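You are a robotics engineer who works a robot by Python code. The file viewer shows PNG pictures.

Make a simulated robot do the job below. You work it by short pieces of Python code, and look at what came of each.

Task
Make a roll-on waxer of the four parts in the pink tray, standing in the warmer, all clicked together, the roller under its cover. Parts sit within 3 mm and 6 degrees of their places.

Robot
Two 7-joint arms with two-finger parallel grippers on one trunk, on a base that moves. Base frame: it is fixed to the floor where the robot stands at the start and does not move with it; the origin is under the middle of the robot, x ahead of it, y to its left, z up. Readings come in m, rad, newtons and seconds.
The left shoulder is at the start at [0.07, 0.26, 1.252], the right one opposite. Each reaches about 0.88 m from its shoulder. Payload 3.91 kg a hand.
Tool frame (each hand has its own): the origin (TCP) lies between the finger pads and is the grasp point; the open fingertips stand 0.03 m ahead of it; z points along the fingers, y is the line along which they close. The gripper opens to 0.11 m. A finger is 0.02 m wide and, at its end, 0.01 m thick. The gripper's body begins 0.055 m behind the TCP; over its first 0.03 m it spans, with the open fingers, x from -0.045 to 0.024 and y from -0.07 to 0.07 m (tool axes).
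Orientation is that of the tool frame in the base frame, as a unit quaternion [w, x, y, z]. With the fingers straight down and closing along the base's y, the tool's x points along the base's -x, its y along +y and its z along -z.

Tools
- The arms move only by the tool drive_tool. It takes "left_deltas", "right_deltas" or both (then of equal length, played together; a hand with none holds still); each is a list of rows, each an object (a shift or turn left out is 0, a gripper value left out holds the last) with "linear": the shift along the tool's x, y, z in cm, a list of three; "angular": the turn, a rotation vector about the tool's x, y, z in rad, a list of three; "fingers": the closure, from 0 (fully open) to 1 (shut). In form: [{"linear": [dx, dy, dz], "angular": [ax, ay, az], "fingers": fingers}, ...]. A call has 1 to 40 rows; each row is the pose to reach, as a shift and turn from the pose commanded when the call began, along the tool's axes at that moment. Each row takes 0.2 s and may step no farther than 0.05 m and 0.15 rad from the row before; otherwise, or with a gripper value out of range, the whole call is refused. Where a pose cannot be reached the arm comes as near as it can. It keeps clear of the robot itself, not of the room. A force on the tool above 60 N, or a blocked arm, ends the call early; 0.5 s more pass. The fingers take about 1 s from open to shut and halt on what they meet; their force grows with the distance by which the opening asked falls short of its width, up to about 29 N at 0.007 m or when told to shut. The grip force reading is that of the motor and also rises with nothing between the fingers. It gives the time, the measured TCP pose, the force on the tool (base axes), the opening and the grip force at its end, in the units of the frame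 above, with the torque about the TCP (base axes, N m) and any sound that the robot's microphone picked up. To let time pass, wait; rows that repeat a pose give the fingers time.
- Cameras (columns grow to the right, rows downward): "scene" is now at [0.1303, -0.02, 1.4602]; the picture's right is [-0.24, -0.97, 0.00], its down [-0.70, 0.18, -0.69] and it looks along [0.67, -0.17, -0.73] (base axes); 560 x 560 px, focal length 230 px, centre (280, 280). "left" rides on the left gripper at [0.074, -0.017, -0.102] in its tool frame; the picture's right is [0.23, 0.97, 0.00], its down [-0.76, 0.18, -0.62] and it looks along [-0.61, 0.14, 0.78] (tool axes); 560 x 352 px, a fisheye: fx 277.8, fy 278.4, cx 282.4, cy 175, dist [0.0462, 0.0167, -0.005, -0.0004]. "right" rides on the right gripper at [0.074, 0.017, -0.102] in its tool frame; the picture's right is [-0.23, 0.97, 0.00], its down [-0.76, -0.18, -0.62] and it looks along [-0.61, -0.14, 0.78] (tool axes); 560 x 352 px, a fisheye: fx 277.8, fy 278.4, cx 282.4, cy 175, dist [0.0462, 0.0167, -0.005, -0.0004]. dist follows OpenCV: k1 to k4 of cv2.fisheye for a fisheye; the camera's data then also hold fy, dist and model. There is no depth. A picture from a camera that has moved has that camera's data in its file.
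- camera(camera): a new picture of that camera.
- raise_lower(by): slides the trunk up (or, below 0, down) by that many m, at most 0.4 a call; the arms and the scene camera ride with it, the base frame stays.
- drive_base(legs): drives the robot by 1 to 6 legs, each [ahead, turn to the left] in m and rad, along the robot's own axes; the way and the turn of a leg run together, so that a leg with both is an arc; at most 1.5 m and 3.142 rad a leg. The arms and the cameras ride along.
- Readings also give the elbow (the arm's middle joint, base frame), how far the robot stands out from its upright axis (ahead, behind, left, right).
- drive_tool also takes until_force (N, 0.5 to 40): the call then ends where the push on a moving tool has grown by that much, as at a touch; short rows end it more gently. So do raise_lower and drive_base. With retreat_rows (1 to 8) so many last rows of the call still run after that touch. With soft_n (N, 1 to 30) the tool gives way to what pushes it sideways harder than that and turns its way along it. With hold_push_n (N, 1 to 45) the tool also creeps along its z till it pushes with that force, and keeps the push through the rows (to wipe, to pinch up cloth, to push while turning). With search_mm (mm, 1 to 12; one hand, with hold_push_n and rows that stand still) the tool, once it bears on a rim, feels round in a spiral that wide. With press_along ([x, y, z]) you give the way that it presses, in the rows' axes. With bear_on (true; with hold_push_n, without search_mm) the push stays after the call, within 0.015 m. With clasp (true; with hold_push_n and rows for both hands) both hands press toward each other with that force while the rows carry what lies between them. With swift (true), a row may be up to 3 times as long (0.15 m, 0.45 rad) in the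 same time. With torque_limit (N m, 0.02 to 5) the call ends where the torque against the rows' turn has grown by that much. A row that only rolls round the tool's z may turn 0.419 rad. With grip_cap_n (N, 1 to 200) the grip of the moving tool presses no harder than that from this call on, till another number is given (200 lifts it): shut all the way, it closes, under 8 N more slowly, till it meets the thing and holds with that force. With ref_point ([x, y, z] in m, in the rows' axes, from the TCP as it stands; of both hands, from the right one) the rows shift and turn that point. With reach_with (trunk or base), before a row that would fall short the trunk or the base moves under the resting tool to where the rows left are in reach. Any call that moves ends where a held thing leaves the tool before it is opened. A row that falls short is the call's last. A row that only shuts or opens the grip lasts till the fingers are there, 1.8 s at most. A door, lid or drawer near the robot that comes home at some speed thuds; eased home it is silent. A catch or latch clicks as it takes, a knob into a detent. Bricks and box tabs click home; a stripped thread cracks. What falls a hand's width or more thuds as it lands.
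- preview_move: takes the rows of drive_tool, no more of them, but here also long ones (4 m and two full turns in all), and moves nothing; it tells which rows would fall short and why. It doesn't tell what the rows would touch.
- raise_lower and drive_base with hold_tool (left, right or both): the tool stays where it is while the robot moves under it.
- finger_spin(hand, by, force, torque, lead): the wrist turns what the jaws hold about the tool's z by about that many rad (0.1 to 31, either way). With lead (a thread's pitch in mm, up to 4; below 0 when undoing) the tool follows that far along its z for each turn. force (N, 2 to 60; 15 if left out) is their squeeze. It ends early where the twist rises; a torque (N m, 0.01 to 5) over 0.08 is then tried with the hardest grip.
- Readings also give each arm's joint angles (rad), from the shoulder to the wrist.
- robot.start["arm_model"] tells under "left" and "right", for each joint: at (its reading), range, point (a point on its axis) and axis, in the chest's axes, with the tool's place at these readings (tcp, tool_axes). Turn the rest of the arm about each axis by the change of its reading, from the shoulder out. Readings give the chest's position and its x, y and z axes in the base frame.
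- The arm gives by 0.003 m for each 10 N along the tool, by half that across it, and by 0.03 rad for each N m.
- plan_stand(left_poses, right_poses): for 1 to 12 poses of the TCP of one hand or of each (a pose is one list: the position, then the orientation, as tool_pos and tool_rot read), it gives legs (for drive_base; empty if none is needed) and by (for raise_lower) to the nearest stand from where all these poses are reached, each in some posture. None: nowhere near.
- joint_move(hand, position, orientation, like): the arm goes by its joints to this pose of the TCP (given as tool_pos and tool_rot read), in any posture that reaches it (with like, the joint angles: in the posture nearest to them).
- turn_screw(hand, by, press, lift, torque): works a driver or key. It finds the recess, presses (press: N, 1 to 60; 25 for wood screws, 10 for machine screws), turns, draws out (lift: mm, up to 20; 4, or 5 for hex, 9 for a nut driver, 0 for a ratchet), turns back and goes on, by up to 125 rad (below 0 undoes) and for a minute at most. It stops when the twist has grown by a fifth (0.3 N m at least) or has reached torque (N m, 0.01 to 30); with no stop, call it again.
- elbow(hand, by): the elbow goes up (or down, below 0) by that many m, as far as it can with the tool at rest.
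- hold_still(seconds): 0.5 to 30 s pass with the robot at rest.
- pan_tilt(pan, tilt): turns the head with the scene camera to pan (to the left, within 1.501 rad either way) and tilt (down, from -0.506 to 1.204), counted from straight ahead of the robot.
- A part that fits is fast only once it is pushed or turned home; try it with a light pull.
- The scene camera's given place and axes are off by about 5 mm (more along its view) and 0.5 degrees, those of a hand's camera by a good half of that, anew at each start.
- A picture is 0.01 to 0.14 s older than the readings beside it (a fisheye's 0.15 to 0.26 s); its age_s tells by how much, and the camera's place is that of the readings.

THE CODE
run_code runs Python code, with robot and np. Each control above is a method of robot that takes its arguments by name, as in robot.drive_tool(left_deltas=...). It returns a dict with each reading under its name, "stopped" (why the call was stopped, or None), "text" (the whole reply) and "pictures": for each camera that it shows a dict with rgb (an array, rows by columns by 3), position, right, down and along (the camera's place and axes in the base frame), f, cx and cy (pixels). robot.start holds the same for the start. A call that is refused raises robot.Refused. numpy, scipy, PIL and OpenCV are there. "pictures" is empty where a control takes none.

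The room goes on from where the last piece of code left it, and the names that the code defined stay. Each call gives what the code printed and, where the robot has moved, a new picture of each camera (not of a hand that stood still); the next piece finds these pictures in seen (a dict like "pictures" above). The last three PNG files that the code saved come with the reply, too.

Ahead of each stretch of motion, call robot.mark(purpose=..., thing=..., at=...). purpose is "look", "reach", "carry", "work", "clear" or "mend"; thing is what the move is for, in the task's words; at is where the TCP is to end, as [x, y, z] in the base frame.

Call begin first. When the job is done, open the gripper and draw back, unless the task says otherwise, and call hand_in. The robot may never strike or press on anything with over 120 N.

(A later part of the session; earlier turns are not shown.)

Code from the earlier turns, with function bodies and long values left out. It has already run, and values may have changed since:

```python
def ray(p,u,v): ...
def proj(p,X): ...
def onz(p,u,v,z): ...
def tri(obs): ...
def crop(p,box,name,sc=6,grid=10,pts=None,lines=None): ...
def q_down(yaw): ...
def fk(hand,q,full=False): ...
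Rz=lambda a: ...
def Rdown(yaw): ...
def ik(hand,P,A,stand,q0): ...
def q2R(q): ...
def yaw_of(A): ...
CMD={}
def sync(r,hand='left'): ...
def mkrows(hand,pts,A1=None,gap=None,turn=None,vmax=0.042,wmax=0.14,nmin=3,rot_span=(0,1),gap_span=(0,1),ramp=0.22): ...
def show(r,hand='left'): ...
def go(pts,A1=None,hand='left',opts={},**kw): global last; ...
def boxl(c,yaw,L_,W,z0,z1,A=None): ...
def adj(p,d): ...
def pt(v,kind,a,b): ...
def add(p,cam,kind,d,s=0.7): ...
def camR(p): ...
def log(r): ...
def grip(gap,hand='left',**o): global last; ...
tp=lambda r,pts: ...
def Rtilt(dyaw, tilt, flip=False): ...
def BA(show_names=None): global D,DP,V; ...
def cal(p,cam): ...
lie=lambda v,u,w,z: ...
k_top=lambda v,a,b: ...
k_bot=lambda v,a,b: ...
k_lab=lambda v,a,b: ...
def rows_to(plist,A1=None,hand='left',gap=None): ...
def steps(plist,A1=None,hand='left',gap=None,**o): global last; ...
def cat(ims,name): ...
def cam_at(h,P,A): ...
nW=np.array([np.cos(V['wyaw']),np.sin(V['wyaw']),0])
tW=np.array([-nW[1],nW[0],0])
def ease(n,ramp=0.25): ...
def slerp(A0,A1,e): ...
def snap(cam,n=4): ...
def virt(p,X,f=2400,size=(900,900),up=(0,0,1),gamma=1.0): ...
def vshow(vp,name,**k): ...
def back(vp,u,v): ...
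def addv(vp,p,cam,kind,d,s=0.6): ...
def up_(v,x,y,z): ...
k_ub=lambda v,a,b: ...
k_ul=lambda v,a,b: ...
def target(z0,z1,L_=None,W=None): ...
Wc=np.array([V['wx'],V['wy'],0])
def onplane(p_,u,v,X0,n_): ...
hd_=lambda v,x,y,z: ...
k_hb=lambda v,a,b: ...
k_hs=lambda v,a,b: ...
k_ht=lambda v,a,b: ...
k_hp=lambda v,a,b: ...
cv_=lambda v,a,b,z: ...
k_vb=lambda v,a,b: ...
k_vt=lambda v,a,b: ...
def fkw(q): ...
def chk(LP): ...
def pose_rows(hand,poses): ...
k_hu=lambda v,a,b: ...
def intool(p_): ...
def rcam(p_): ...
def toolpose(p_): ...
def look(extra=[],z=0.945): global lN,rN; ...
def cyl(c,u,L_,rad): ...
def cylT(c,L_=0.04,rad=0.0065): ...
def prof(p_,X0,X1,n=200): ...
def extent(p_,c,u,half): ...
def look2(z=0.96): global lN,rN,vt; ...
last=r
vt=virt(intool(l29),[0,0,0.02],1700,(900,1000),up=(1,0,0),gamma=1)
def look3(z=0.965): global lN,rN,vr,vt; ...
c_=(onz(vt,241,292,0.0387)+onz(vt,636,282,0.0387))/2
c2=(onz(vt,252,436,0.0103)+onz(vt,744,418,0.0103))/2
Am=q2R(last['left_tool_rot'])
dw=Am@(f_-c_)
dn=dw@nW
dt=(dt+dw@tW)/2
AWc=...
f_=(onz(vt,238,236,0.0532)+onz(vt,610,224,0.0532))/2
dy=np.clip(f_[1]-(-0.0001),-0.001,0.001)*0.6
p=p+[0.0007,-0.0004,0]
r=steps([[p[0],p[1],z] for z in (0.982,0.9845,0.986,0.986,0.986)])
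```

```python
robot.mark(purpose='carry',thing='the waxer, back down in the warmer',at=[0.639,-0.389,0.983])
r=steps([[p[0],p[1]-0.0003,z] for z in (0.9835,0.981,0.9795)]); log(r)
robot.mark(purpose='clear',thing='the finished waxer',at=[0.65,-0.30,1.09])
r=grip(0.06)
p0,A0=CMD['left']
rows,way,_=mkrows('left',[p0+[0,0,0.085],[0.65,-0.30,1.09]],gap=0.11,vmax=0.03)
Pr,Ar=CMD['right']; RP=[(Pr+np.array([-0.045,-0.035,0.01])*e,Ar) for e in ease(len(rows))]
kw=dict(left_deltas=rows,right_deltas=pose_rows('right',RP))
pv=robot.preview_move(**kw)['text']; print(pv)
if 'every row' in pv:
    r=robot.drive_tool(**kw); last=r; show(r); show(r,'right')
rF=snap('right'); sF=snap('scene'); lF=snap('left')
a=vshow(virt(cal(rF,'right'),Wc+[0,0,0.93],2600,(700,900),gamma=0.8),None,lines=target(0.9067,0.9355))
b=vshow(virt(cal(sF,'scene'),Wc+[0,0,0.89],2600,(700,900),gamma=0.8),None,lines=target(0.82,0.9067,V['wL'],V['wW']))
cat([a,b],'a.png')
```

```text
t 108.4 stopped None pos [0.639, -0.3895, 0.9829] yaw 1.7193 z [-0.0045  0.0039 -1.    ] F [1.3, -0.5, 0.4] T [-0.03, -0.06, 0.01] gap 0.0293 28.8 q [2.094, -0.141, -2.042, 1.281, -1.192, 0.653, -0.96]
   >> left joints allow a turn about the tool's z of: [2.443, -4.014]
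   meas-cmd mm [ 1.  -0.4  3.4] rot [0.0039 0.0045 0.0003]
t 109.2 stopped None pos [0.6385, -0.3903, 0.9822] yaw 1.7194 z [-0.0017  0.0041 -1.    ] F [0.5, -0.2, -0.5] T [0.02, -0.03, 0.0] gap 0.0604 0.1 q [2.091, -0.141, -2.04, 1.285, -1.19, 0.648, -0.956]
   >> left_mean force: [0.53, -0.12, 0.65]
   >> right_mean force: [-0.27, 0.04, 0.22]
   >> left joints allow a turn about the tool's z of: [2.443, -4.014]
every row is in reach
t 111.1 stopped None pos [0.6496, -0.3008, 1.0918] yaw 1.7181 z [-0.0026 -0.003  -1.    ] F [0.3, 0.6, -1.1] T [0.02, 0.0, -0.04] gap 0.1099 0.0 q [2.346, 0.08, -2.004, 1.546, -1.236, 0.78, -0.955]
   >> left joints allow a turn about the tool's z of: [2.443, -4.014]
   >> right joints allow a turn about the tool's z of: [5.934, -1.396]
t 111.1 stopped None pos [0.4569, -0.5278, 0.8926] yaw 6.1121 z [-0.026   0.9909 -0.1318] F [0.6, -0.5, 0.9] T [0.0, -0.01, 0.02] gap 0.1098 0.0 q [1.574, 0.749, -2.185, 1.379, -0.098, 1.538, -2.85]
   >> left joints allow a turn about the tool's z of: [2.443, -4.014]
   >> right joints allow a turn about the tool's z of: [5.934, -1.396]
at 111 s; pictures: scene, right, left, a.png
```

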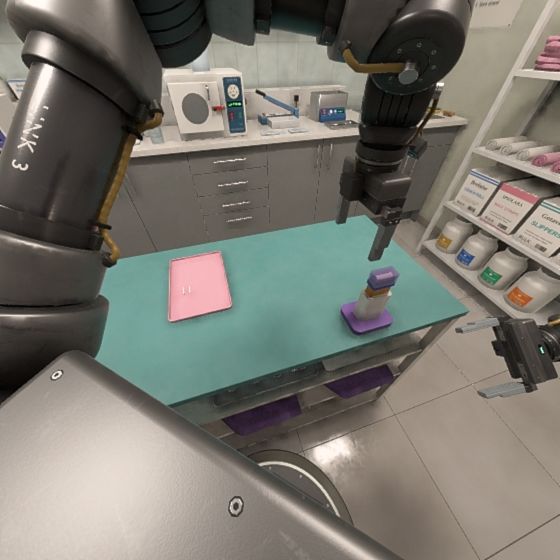

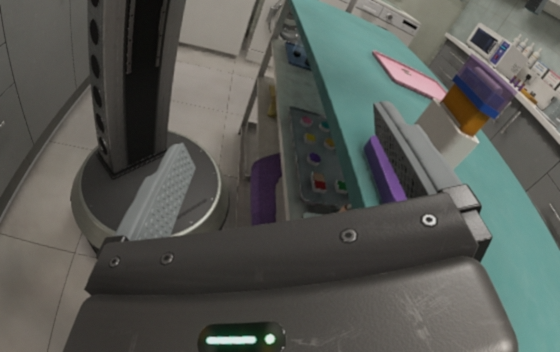

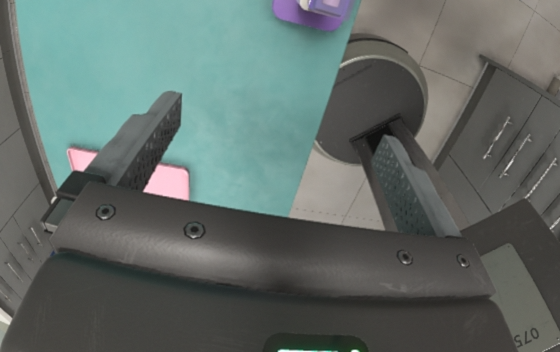

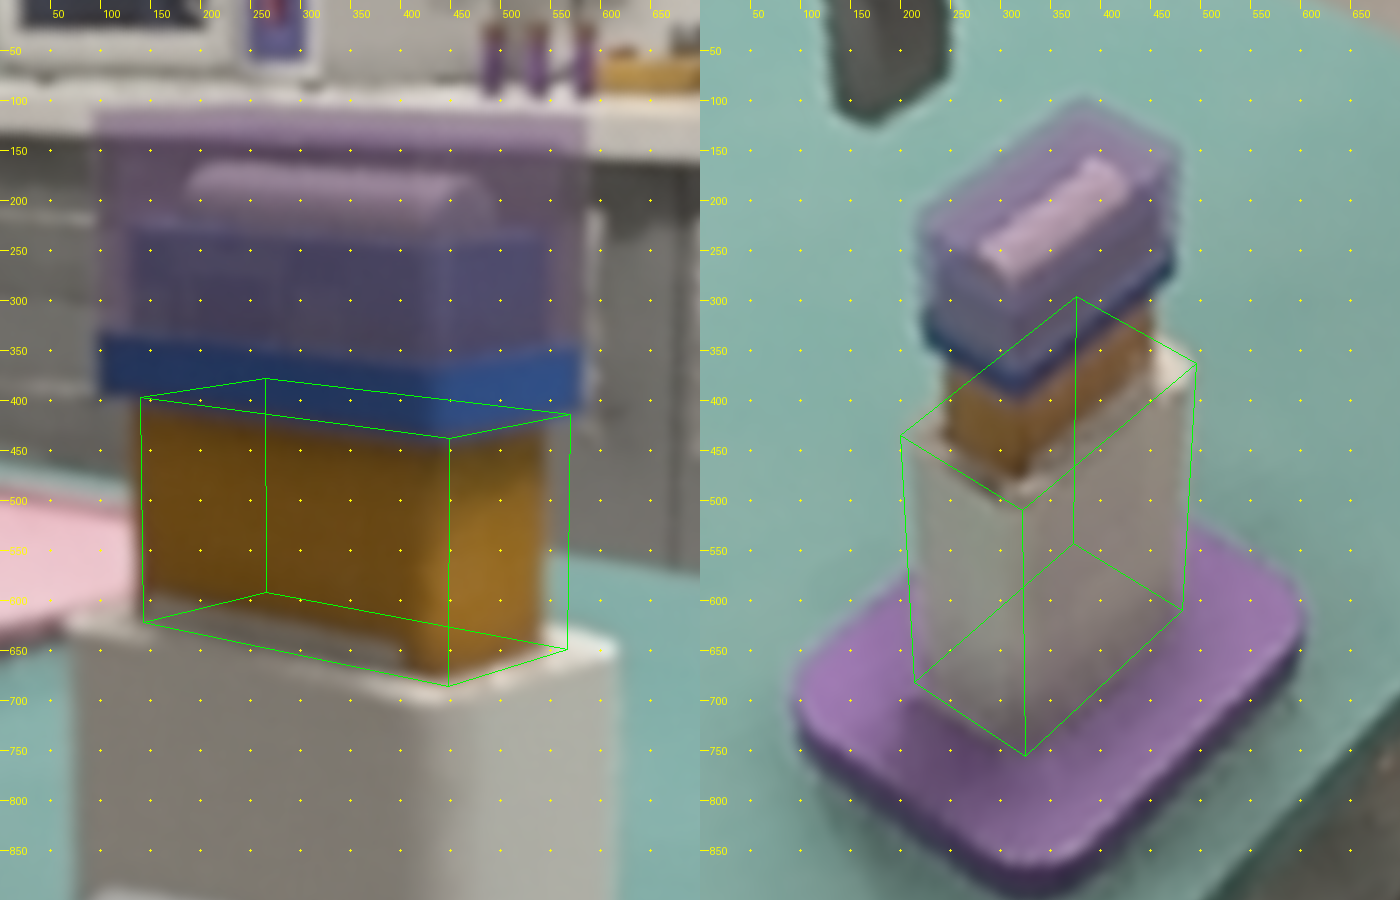

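Request:
hand_in()

```text
Handed in.
```

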